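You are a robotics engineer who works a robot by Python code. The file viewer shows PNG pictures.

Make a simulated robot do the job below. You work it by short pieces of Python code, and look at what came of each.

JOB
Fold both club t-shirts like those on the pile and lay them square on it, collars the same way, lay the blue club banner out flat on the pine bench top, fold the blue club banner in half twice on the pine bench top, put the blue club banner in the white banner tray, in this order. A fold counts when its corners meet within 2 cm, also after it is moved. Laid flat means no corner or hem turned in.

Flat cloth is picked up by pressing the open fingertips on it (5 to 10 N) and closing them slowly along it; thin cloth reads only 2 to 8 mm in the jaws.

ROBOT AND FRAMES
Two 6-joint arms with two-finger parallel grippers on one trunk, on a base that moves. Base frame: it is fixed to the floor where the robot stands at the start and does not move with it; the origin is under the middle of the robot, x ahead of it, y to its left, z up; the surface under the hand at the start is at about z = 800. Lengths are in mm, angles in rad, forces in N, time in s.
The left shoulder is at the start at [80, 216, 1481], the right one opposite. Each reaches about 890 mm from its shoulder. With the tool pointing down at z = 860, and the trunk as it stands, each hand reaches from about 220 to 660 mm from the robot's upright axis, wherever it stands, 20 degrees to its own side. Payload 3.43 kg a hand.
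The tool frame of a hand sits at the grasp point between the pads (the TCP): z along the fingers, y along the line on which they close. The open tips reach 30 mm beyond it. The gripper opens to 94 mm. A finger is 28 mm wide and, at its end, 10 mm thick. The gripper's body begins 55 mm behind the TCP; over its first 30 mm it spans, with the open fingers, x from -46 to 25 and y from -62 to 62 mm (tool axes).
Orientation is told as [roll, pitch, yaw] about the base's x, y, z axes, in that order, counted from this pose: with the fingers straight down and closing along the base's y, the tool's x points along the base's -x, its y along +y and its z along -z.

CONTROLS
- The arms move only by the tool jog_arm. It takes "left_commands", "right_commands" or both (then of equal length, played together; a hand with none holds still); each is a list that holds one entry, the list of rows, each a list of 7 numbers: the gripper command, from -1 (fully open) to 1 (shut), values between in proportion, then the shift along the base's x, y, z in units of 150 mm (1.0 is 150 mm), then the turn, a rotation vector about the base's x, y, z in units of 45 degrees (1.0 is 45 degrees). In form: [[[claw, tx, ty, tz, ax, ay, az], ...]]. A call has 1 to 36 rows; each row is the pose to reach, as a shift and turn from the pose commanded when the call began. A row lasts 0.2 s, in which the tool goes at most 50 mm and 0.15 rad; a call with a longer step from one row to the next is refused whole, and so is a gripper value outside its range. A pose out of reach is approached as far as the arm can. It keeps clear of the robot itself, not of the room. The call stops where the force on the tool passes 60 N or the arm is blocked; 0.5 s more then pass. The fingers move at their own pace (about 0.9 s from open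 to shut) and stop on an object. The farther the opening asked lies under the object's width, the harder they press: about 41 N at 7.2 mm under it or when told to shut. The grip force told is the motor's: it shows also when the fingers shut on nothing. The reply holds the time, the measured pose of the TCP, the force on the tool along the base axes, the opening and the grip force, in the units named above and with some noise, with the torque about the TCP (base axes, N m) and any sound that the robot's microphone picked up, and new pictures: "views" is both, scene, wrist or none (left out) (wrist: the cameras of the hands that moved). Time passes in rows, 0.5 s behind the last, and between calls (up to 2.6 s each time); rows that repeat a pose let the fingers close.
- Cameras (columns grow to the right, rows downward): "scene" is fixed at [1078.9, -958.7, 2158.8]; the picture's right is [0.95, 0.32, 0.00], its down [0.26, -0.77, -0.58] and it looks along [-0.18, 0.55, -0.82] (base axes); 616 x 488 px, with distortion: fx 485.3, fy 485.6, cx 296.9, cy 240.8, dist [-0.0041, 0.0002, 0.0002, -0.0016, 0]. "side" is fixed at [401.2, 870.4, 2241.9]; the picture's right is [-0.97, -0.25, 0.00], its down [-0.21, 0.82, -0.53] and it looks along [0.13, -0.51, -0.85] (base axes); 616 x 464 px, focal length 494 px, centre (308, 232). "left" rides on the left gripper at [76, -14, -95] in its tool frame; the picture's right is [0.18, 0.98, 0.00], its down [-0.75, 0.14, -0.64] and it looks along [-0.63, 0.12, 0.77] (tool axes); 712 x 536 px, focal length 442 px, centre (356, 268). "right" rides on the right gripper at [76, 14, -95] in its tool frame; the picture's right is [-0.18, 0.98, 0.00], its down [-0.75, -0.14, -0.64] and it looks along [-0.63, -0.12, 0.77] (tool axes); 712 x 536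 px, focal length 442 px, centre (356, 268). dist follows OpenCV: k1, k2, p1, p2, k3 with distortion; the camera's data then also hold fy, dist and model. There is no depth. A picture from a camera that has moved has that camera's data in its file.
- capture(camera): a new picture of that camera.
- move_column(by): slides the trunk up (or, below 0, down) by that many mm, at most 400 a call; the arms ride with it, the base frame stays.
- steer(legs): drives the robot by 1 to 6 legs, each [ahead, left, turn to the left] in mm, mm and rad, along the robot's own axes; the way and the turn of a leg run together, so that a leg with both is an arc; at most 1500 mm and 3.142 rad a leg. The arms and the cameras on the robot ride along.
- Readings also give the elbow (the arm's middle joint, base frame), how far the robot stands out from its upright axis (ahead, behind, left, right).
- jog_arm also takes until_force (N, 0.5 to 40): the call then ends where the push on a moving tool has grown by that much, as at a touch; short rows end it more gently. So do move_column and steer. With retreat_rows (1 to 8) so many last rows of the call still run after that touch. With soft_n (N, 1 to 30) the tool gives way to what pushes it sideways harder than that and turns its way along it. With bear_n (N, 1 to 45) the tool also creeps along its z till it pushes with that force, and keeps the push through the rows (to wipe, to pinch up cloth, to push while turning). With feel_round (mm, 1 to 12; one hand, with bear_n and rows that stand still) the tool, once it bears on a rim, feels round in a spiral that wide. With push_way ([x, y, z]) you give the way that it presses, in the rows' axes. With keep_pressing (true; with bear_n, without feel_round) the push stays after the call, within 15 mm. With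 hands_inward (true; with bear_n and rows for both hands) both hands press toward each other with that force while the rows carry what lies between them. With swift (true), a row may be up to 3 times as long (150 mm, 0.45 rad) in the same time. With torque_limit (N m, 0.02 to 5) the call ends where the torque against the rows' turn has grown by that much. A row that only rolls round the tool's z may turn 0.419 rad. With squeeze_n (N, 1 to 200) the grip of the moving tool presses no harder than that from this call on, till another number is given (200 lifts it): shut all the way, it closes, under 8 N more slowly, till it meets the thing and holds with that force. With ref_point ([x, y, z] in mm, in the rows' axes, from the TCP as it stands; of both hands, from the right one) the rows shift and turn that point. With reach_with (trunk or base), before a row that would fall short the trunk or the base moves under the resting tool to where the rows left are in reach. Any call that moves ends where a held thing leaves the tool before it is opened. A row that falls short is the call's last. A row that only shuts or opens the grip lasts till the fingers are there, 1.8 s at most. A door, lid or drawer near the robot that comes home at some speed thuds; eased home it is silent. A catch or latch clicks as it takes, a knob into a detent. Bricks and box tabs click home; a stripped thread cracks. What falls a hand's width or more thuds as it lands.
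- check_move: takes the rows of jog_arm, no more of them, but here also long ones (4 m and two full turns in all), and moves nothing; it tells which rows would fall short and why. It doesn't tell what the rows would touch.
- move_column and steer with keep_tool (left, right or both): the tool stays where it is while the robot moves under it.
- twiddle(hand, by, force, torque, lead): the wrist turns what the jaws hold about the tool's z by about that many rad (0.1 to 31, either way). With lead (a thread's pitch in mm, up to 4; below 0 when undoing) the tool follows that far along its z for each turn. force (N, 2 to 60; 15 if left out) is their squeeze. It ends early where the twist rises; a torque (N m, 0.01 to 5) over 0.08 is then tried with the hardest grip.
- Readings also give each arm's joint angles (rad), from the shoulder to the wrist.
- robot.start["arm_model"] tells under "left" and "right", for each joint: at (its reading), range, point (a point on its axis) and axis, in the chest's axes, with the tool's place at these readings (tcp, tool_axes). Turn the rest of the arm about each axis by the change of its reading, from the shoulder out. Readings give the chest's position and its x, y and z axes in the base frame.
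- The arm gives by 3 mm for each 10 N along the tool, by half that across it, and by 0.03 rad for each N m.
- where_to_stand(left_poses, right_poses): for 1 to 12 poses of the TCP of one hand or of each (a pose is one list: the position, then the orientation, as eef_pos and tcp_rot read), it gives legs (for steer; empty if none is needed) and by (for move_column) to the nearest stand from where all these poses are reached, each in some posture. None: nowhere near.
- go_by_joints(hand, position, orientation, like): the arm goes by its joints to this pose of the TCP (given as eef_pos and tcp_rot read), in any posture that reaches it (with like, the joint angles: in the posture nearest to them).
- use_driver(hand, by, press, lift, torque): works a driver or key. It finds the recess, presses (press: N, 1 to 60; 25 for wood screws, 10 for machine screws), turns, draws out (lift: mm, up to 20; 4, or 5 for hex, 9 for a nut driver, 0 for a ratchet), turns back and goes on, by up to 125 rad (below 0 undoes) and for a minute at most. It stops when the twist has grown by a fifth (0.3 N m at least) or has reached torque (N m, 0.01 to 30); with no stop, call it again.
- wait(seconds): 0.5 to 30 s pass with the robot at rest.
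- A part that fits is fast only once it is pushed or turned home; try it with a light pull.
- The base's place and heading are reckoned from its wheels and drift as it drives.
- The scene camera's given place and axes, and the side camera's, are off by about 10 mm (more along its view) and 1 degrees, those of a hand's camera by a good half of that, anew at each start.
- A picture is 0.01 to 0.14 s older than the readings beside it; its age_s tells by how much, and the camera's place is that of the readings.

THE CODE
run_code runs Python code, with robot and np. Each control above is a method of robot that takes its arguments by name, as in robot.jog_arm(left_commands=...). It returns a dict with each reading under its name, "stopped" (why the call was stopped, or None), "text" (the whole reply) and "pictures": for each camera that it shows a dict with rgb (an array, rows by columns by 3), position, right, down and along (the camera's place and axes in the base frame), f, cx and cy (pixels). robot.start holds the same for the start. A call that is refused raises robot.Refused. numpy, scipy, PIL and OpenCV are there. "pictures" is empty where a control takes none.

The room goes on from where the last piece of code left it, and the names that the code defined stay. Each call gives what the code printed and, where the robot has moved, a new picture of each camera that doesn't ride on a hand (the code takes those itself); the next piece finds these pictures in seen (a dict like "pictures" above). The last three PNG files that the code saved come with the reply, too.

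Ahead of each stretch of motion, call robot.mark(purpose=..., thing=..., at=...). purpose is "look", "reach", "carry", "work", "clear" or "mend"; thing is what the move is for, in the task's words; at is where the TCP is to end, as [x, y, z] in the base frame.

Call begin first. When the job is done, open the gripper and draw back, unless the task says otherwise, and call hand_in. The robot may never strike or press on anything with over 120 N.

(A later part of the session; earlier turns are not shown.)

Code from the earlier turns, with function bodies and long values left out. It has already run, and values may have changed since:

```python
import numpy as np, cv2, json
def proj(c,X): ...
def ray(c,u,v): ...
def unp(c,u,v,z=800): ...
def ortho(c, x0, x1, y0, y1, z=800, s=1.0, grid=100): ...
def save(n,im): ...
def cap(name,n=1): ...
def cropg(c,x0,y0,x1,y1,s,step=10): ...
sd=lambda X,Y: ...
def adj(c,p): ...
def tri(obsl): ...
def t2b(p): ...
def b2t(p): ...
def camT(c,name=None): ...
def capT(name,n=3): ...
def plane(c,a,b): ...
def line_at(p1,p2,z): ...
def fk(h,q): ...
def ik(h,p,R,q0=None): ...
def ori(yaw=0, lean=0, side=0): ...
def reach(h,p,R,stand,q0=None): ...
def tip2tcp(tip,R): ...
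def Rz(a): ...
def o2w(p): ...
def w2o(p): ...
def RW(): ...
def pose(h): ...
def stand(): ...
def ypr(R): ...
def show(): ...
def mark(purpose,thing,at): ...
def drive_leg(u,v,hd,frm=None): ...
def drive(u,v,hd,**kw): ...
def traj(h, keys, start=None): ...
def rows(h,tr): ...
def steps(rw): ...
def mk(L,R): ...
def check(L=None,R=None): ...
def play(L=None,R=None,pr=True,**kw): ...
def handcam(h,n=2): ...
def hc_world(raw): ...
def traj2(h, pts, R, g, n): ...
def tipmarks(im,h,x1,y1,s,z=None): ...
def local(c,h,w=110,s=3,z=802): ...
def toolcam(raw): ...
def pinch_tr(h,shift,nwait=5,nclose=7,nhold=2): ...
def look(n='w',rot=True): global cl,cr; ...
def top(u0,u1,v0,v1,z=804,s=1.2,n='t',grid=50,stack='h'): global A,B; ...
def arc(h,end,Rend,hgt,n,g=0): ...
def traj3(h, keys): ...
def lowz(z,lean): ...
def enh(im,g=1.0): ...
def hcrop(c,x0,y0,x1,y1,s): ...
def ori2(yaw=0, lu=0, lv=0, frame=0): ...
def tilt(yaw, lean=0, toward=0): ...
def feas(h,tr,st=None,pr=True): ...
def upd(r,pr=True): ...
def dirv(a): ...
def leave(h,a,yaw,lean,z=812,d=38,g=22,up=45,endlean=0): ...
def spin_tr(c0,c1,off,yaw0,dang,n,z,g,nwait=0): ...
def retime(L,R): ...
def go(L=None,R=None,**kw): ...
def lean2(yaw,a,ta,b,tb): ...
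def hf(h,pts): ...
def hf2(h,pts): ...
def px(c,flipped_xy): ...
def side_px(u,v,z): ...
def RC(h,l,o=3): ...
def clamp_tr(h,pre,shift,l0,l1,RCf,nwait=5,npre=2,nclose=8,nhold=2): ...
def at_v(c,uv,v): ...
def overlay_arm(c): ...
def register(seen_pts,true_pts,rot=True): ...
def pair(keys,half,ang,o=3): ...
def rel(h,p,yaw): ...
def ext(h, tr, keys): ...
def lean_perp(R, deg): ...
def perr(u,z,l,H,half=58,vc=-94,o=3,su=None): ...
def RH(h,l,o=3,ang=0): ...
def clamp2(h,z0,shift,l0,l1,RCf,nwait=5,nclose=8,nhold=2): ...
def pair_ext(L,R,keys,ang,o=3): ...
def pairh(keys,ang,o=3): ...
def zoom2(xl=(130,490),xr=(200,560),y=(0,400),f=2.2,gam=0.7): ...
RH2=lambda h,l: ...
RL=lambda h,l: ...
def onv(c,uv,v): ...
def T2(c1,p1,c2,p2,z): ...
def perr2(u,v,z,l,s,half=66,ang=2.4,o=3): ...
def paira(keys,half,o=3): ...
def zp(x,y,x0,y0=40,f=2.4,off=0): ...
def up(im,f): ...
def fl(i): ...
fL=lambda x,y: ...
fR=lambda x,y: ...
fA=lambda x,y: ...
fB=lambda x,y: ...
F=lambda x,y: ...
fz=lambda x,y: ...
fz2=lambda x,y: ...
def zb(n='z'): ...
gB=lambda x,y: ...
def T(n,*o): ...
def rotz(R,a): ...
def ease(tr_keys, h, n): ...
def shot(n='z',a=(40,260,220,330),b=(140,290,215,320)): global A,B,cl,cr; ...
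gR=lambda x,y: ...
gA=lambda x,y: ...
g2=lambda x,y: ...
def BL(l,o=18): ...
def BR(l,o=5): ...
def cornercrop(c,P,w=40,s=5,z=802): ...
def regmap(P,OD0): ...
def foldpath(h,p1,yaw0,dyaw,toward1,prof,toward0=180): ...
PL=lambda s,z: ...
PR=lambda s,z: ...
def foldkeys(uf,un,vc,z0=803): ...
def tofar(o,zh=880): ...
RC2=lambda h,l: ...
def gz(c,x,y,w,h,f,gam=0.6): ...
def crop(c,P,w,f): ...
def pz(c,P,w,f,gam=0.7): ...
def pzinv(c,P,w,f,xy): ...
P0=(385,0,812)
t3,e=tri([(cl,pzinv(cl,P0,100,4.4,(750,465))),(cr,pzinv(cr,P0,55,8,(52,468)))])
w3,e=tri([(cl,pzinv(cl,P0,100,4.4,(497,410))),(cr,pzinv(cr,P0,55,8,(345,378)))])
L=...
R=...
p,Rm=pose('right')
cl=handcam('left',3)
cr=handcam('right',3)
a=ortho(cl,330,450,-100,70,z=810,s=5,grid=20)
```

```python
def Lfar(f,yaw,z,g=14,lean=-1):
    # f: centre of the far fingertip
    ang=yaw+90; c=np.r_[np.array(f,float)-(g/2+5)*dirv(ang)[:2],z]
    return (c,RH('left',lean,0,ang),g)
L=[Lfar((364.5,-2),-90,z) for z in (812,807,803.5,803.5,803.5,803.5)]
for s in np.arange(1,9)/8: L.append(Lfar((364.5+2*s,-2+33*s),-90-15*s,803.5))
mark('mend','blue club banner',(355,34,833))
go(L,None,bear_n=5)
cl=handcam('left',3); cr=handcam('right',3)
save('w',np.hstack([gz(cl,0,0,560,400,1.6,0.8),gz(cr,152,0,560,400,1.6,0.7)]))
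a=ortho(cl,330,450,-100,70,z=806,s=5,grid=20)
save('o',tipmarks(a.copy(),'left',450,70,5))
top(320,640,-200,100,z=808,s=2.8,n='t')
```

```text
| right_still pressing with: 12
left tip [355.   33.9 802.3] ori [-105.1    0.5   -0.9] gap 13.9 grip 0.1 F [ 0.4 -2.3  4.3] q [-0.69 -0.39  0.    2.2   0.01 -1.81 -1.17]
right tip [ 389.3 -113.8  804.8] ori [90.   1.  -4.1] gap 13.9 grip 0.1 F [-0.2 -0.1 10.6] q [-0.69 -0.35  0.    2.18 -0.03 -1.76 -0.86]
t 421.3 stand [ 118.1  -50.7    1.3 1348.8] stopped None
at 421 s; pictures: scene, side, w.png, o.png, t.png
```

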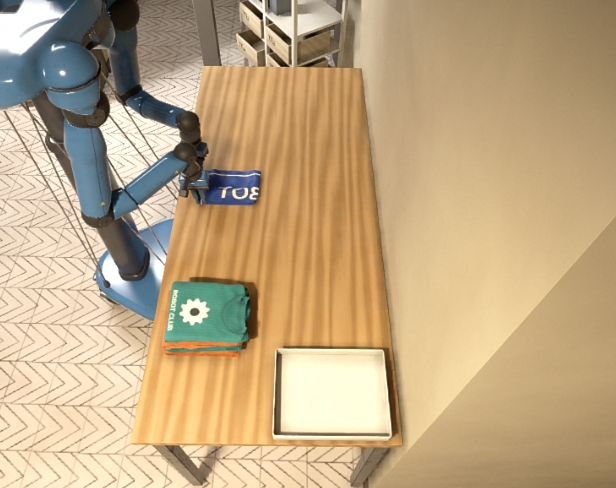

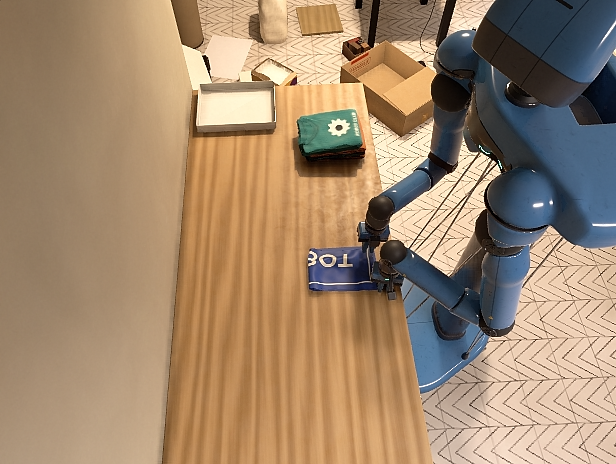

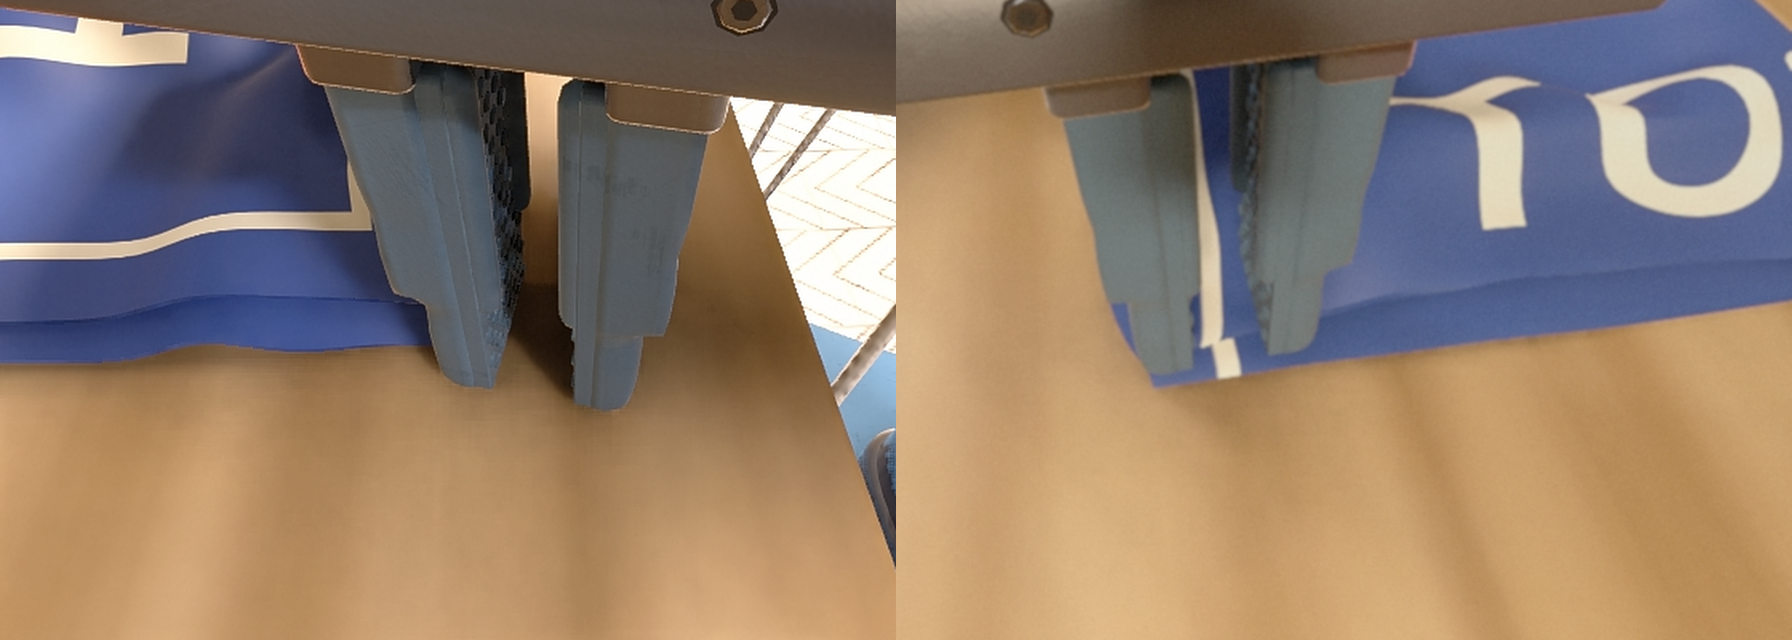

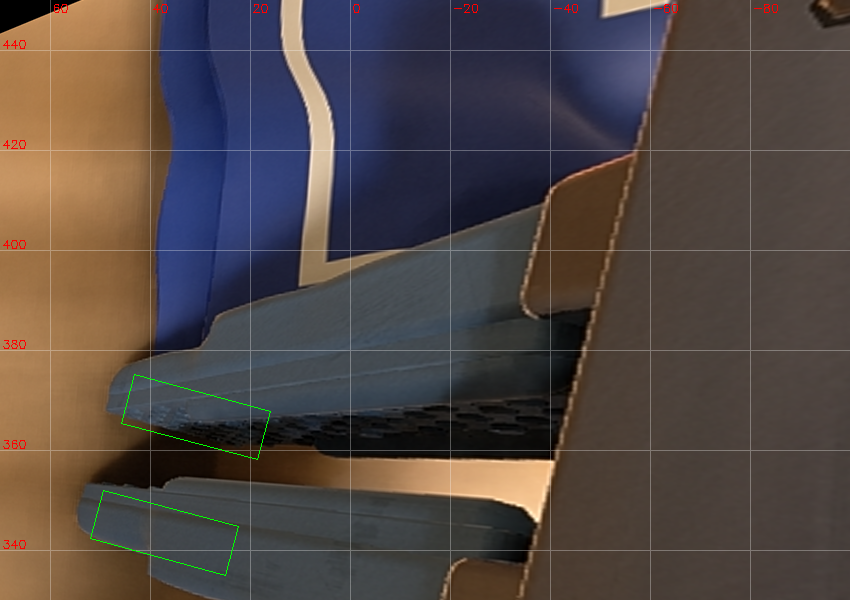

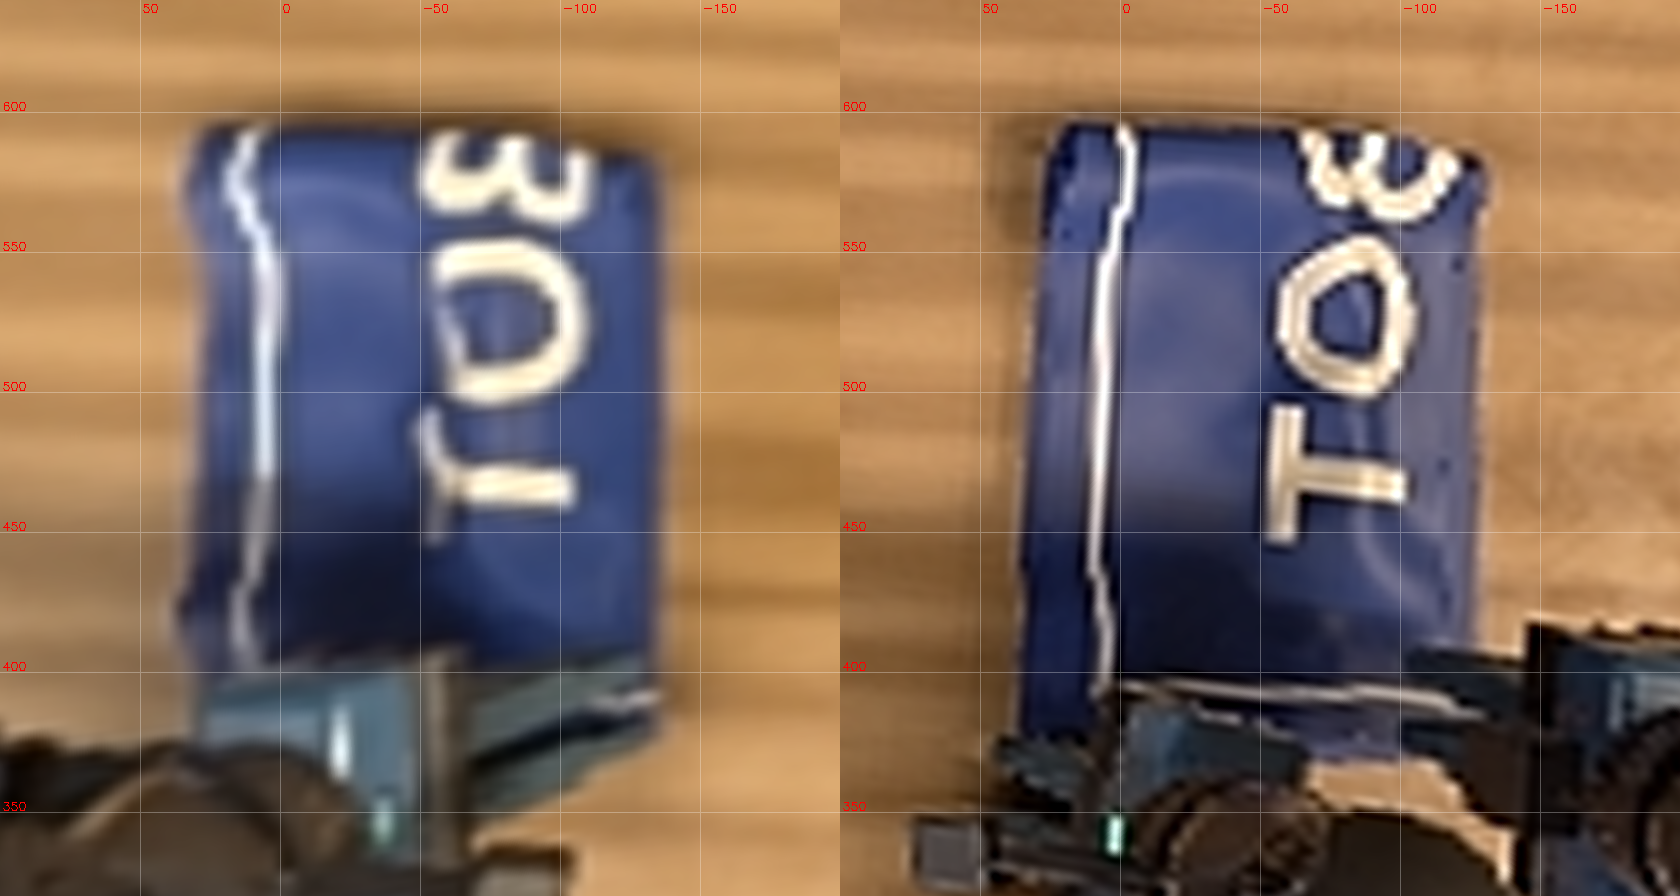

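```python
p,_=pose('left')
L=traj3('left',[(2,p+[0,1,14],RH('left',0,0,-15),14),(7,(375,45,862),RH('left',11,2,-8),60)])
mark('clear','blue club banner',(369,45,892))
go(L,None)
cl=handcam('left',3); cr=handcam('right',3)
save('w',np.hstack([gz(cl,0,0,712,400,1.5,0.8)]))
save('z',pz(cl,(385,-25,808),150,3.8,0.65))
top(320,640,-200,100,z=808,s=2.8,n='t')
```

```text
| right_still pressing with: 12
left tip [376.2  44.7 859.9] ori [-98.2   1.7  11.1] gap 59.4 grip 0.1 F [ 2.3 -0.1 -0.6] q [-0.68 -0.47  0.    2.42 -0.07 -1.76 -1.08]
right tip [ 389.3 -113.8  804.7] ori [90.   0.9 -4.1] gap 14.2 grip 0.0 F [-0.8 -0.6 11.5] q [-0.69 -0.35  0.    2.18 -0.04 -1.76 -0.86]
t 423.7 stand [ 118.1  -50.7    1.3 1348.8] stopped None
at 424 s; pictures: scene, side, w.png, z.png, t.png
```

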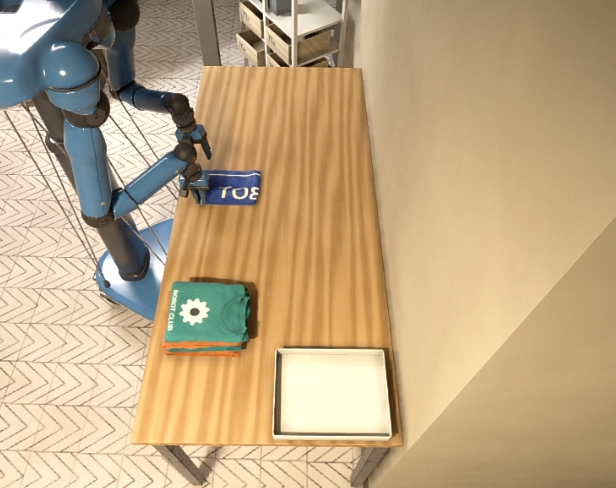

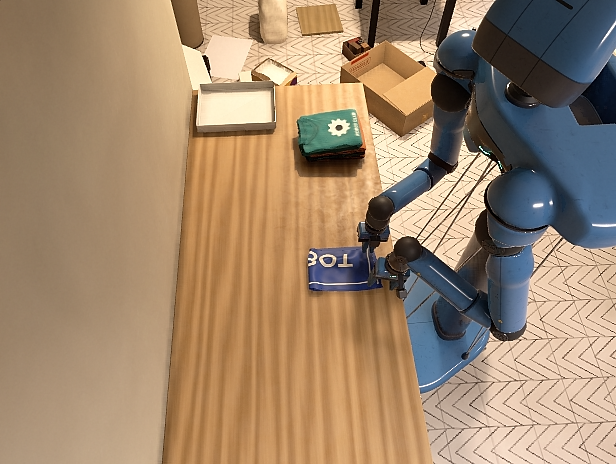

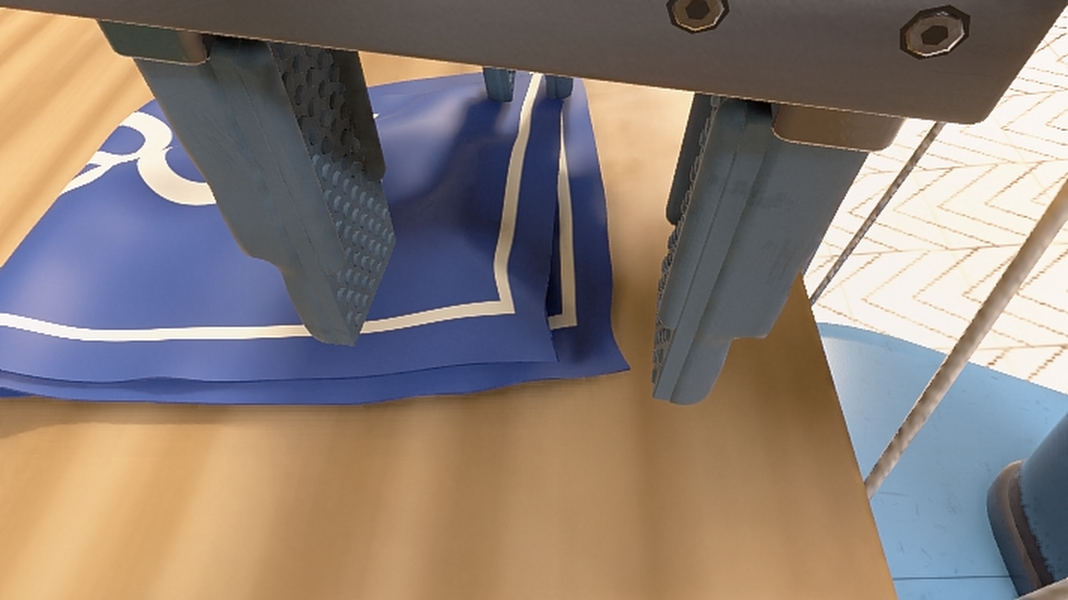

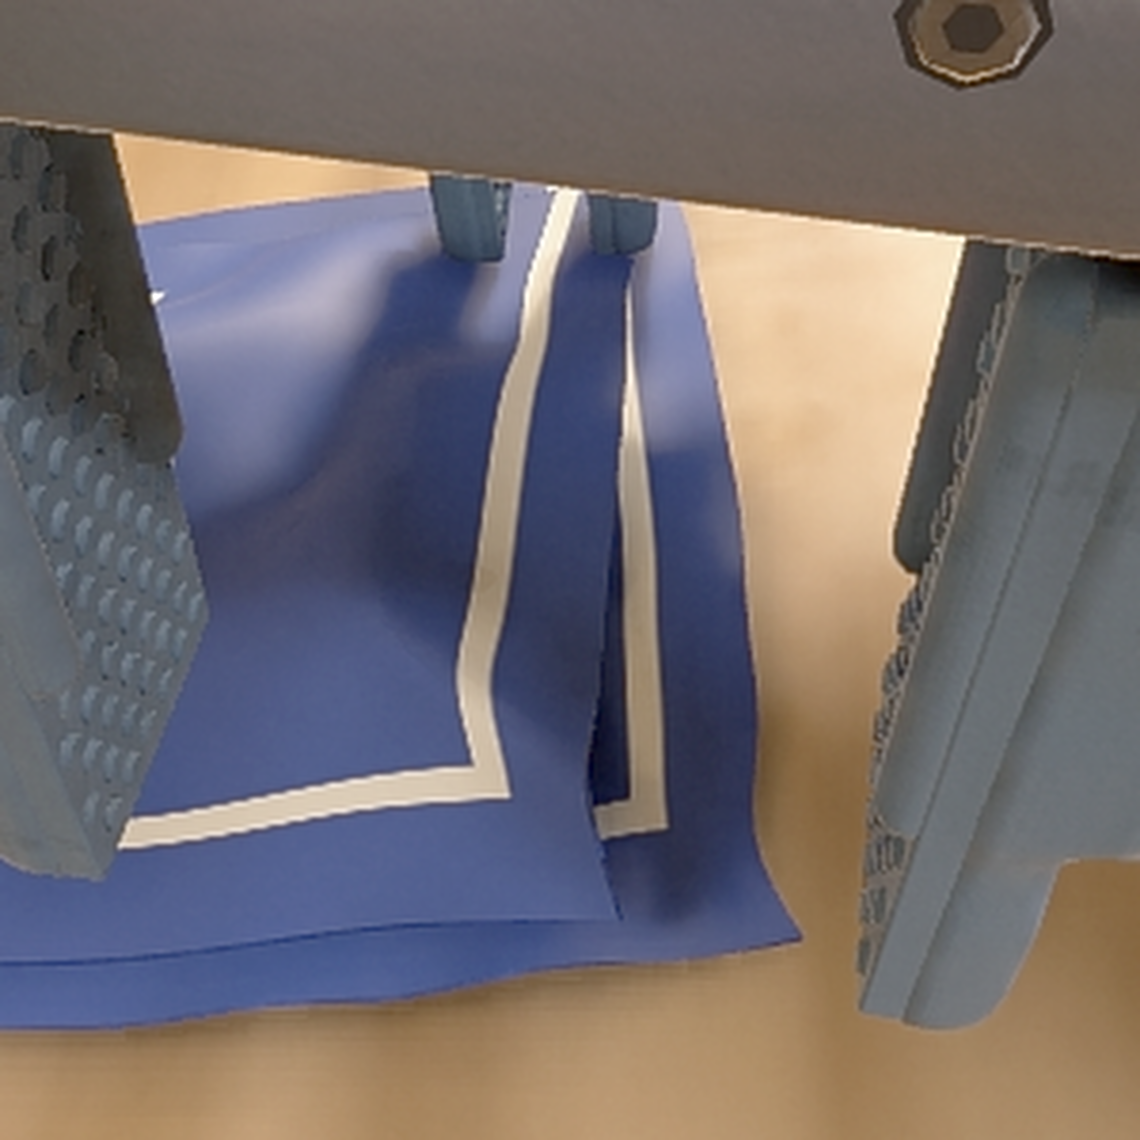

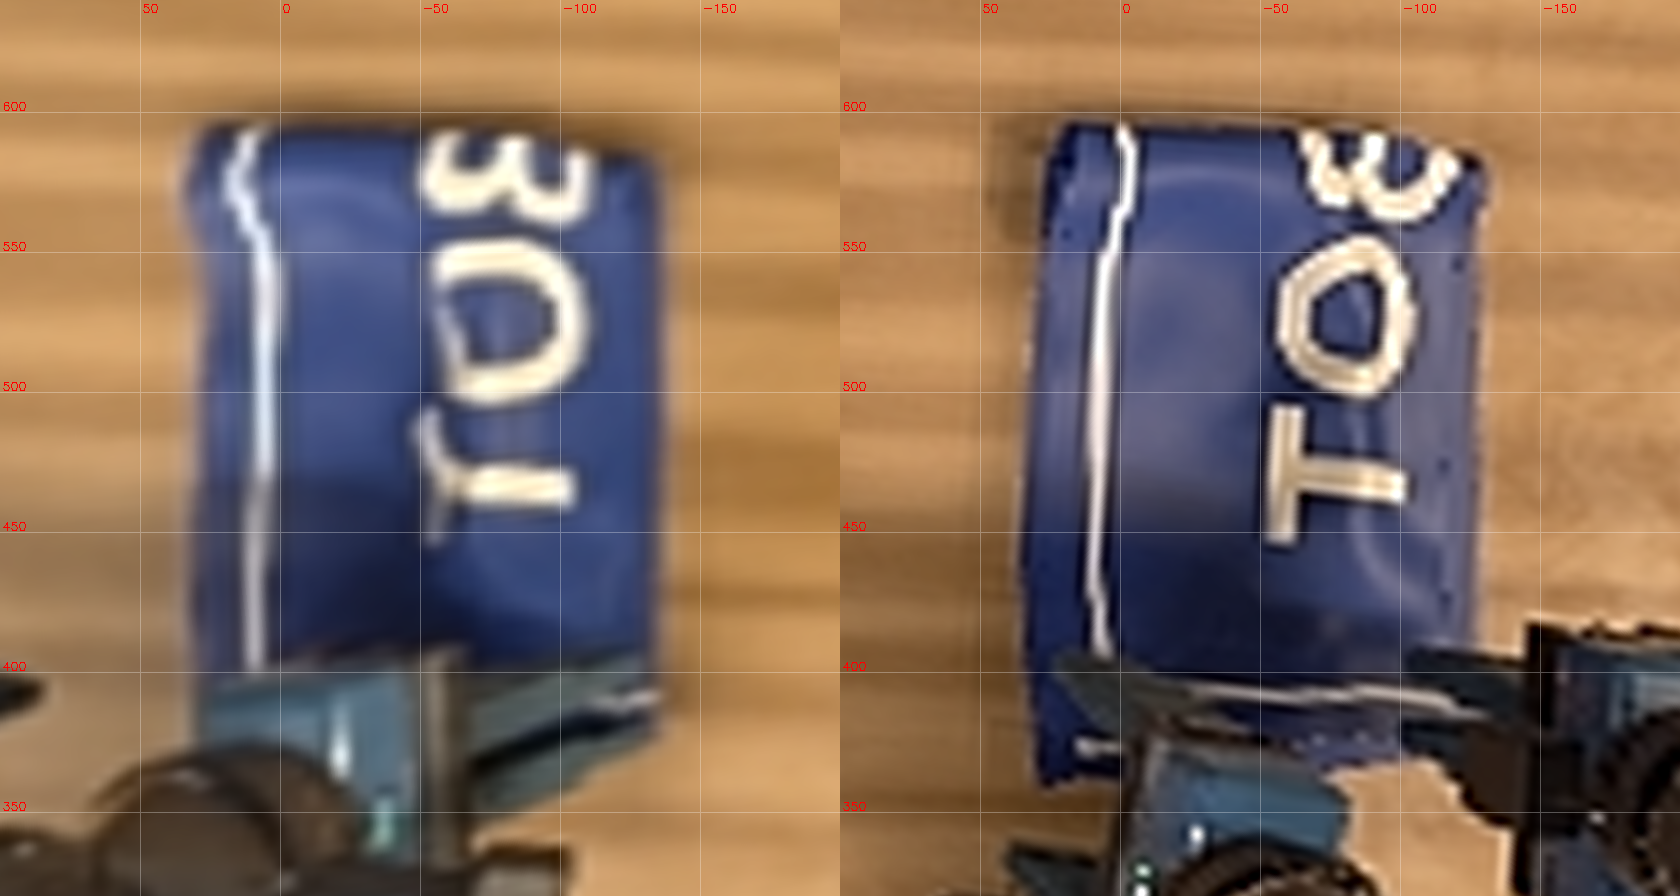

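```python
a=ortho(cl,330,620,-140,70,z=806,s=4.2,grid=20); save('o',a)
P0=(385,-25,808)
for nm,xy in(('L3',(802,938)),('L4',(622,918))):
    print(nm,[unp(cl,*pzinv(cl,P0,150,3.8,xy),z=z).round(1).tolist() for z in(804,808,812)])
print(cl['position'])
```

```text
L3 [[356.9, 30.1, 804.0], [356.7, 32.4, 808.0], [356.5, 34.6, 812.0]]
L4 [[377.1, 26.4, 804.0], [376.5, 28.7, 808.0], [375.8, 31.0, 812.0]]
[348.99610436 124.94194634 973.86083649]
at 424 s; pictures: o.png
```

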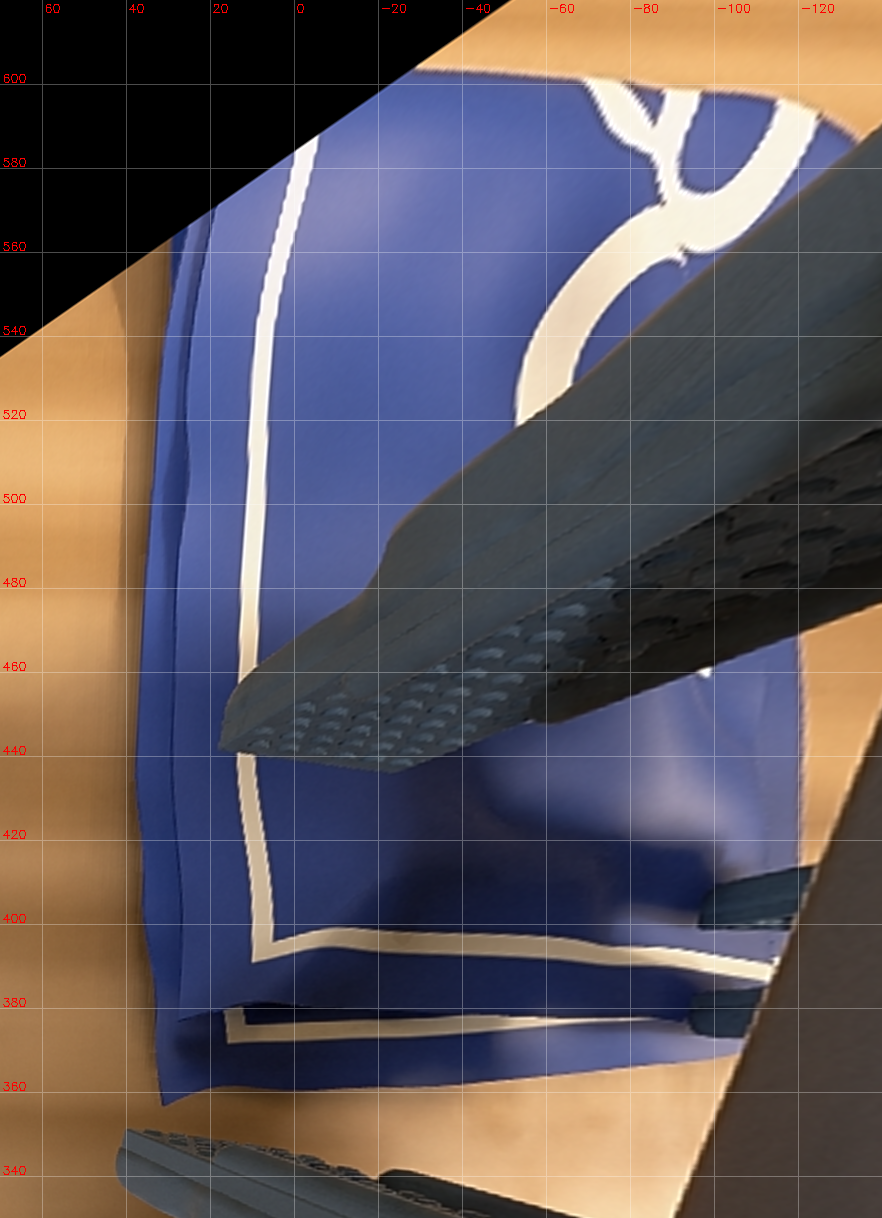

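```python
L=traj3('left',[(4,(425,48,838),RH('left',4,0,-2),30),(8,(437,47.5,813),RH('left',0,-1.5),22)])
mark('mend','blue club banner',(437,48,843))
go(L,None)
cl=handcam('left',3)
save('w',np.hstack([gz(cl,0,0,712,400,1.8,0.8)]))
a=ortho(cl,345,530,-10,80,z=805,s=6,grid=10); save('o',tipmarks(a.copy(),'left',530,80,6))
```

```text
| right_still pressing with: 12
left tip [436.8  48.5 813.6] ori [-90.   -1.8   0. ] gap 22.1 grip 0.2 F [ 1.2 -0.6  1.5] q [-0.49 -0.21  0.    2.09 -0.03 -1.9  -1.11]
right tip [ 389.3 -113.7  804.7] ori [90.   1.  -4.1] gap 14.2 grip 0.0 F [-0.6 -0.7 11.2] q [-0.69 -0.35  0.    2.18 -0.04 -1.76 -0.86]
t 425.8 stand [ 118.1  -50.7    1.3 1348.8] stopped None
at 426 s; pictures: scene, side, w.png, o.png
```

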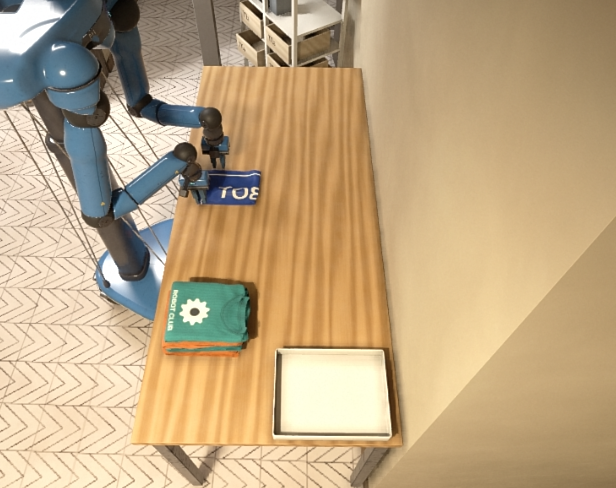

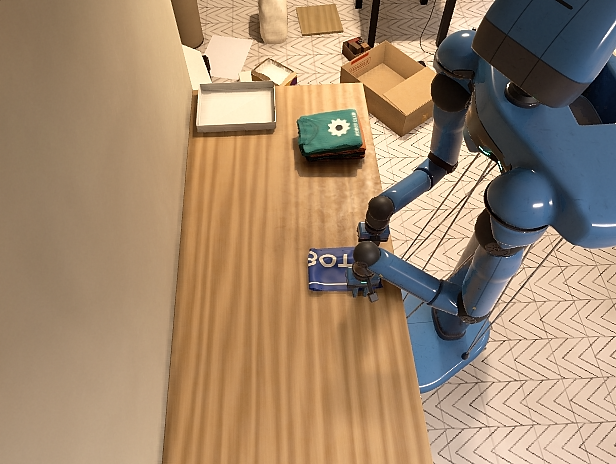

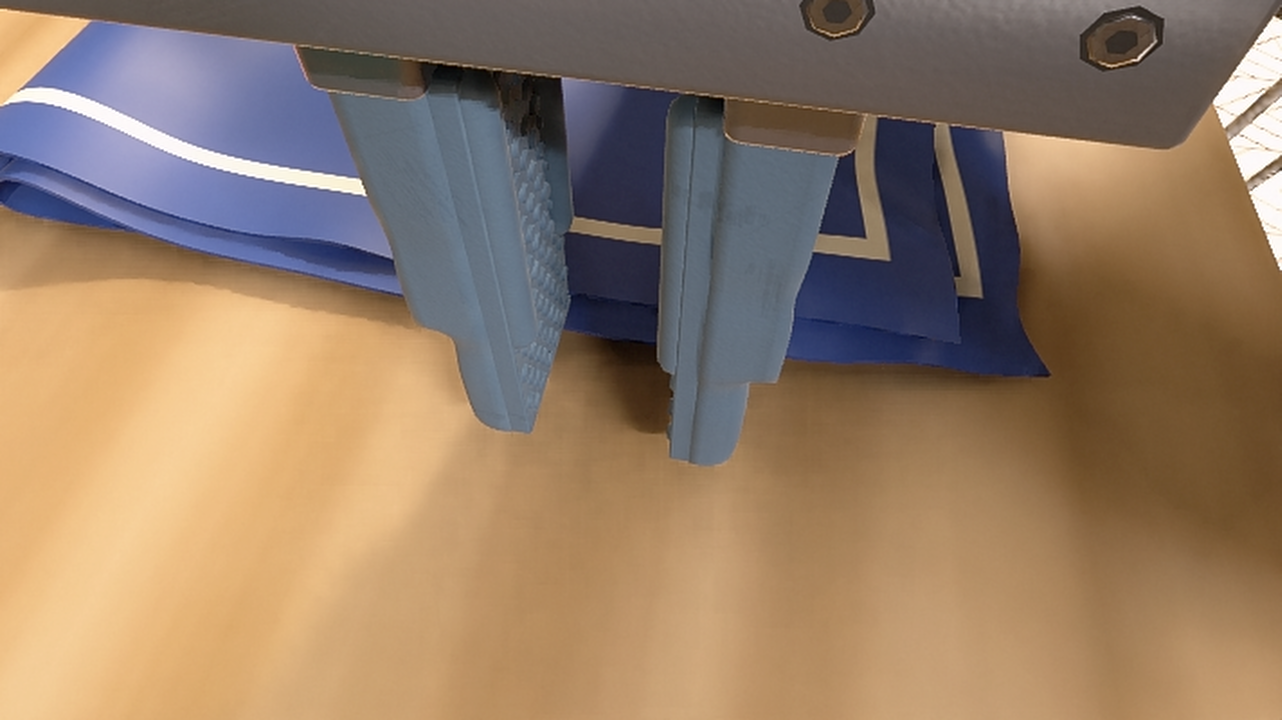

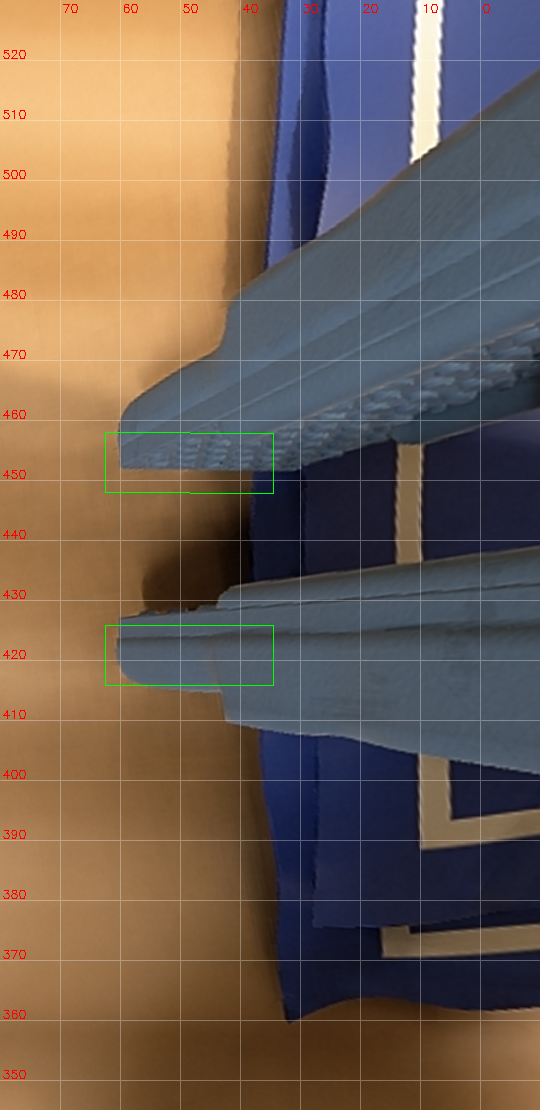

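```python
Rs_=RH('left',0,-1.5)
L=[(np.array([437,46.5,z]),Rs_,22) for z in (808,804,802.5,802.5,802.5,802.5)]
L+=[(np.array([437+15*s,46.5+1*s,802.5]),Rs_,22) for s in np.arange(1,6)/5]
mark('mend','blue club banner',(452,47,832))
go(L,None,bear_n=4)
cl=handcam('left',3)
save('w',np.hstack([gz(cl,0,0,712,400,1.8,0.8)]))
a=ortho(cl,345,600,-10,80,z=805,s=5,grid=10); save('o',tipmarks(a.copy(),'left',600,80,5))
top(320,640,-200,100,z=808,s=2.8,n='t')
```

```text
| right_still pressing with: 12
left tip [451.4  46.4 802.4] ori [-90.2  -1.2  -0.4] gap 22.1 grip 0.1 F [ 1.2 -0.4  2.6] q [-0.47 -0.17  0.    2.02 -0.02 -1.87 -1.13]
right tip [ 389.3 -113.8  804.7] ori [90.   1.  -4.1] gap 14.2 grip 0.0 F [-0.6 -1.3 12.9] q [-0.69 -0.35  0.    2.17 -0.04 -1.76 -0.86]
t 428.5 stand [ 118.1  -50.7    1.3 1348.8] stopped None
at 428 s; pictures: scene, side, w.png, o.png, t.png
```

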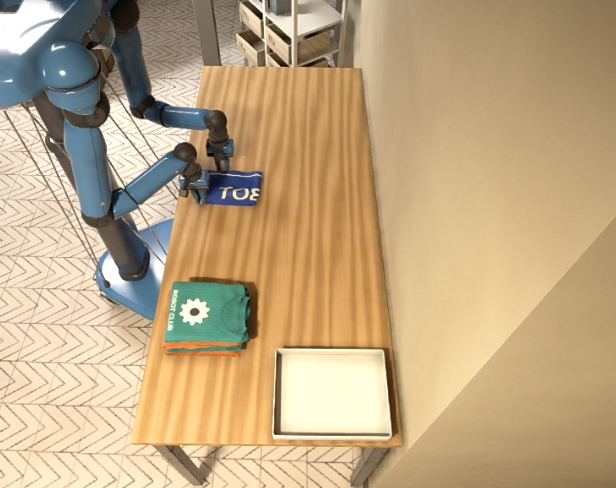

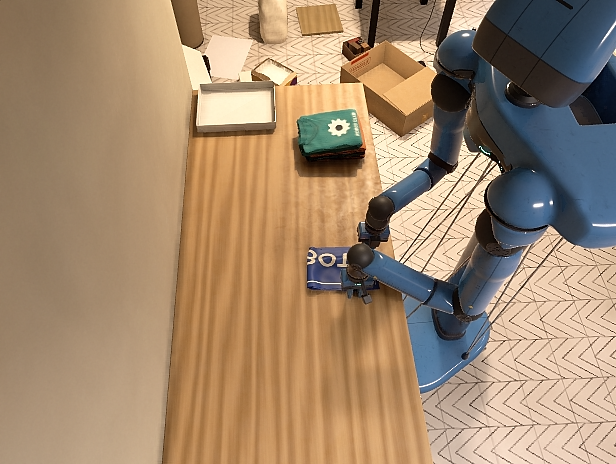

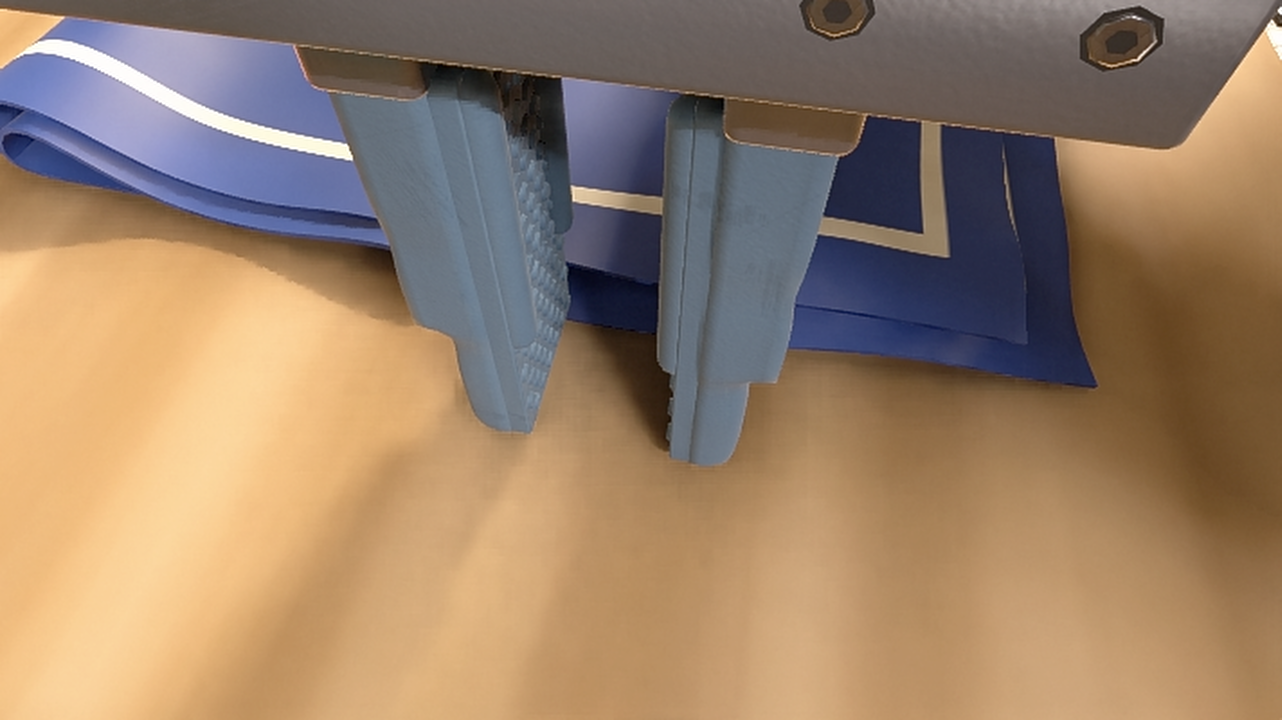

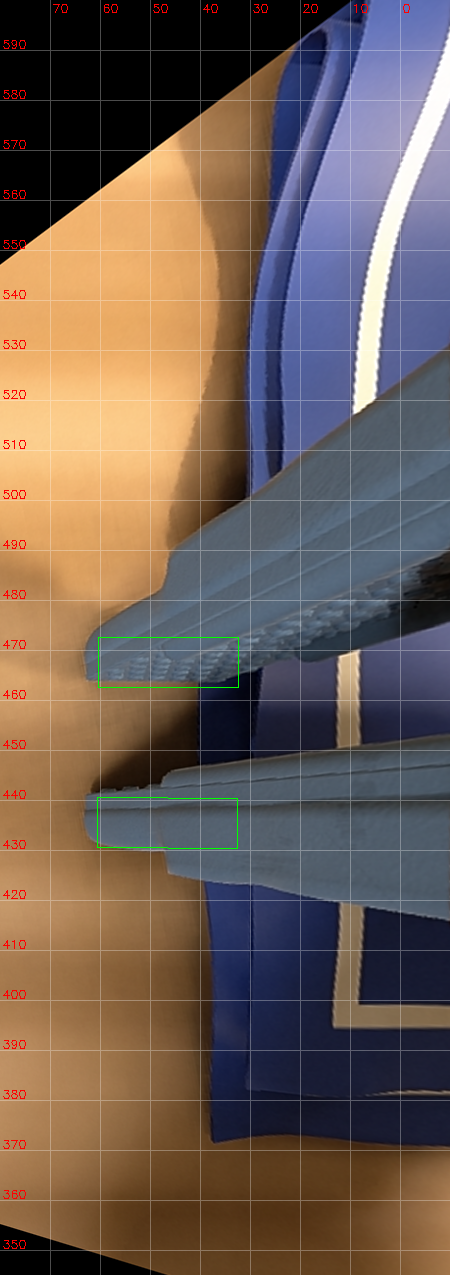

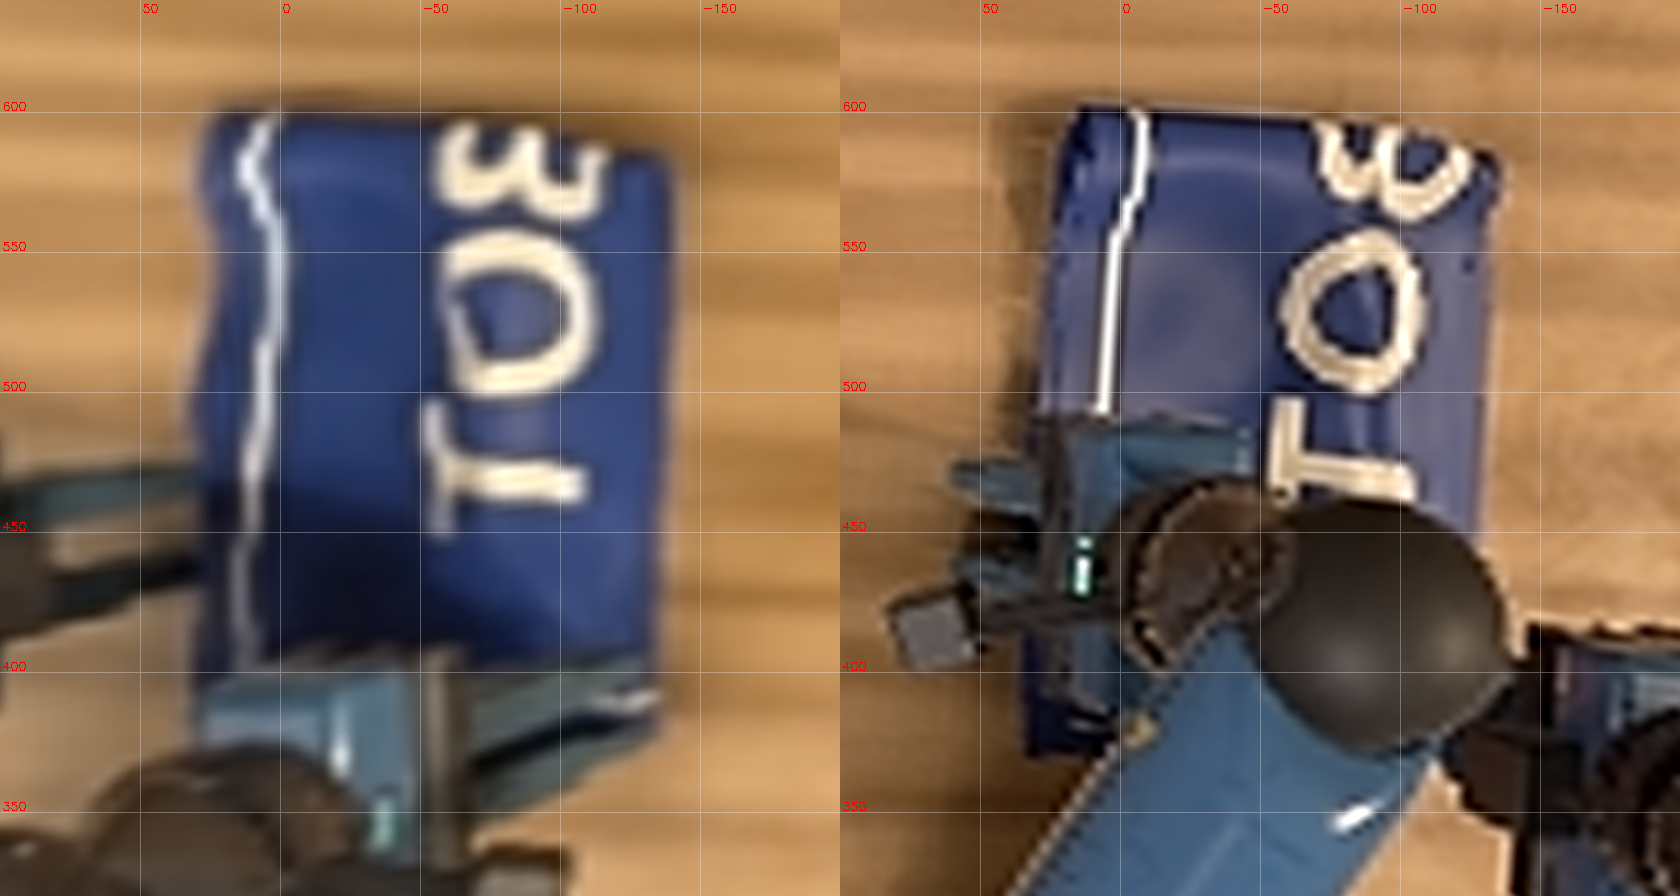

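```python
p,_=pose('left')
L=traj3('left',[(2,p+[0,1,14],RH('left',0,-1),22),(8,(372,75,850),RH('left',12,4,25),70)])
mark('clear','blue club banner',(366,75,880))
go(L,None)
cl=handcam('left',3)
save('w',np.hstack([gz(cl,0,0,712,400,1.8,0.8)]))
a=ortho(cl,345,500,-110,80,z=805,s=5,grid=10); save('o',a)
top(320,640,-200,100,z=808,s=2.8,n='t')
```

```text
| right_still pressing with: 12
left tip [372.3  75.7 848.8] ori [-65.6   3.7  12.4] gap 70.0 grip 0.0 F [ 3.  -0.8  1.2] q [-0.67 -0.53  0.    2.41 -0.16 -1.71 -0.52]
right tip [ 389.3 -113.8  804.7] ori [90.   0.9 -4.1] gap 14.2 grip 0.1 F [-0.7 -1.1 13.1] q [-0.69 -0.35  0.    2.17 -0.04 -1.76 -0.87]
t 430.6 stand [ 118.1  -50.7    1.3 1348.8] stopped None
at 431 s; pictures: scene, side, w.png, o.png, t.png
```

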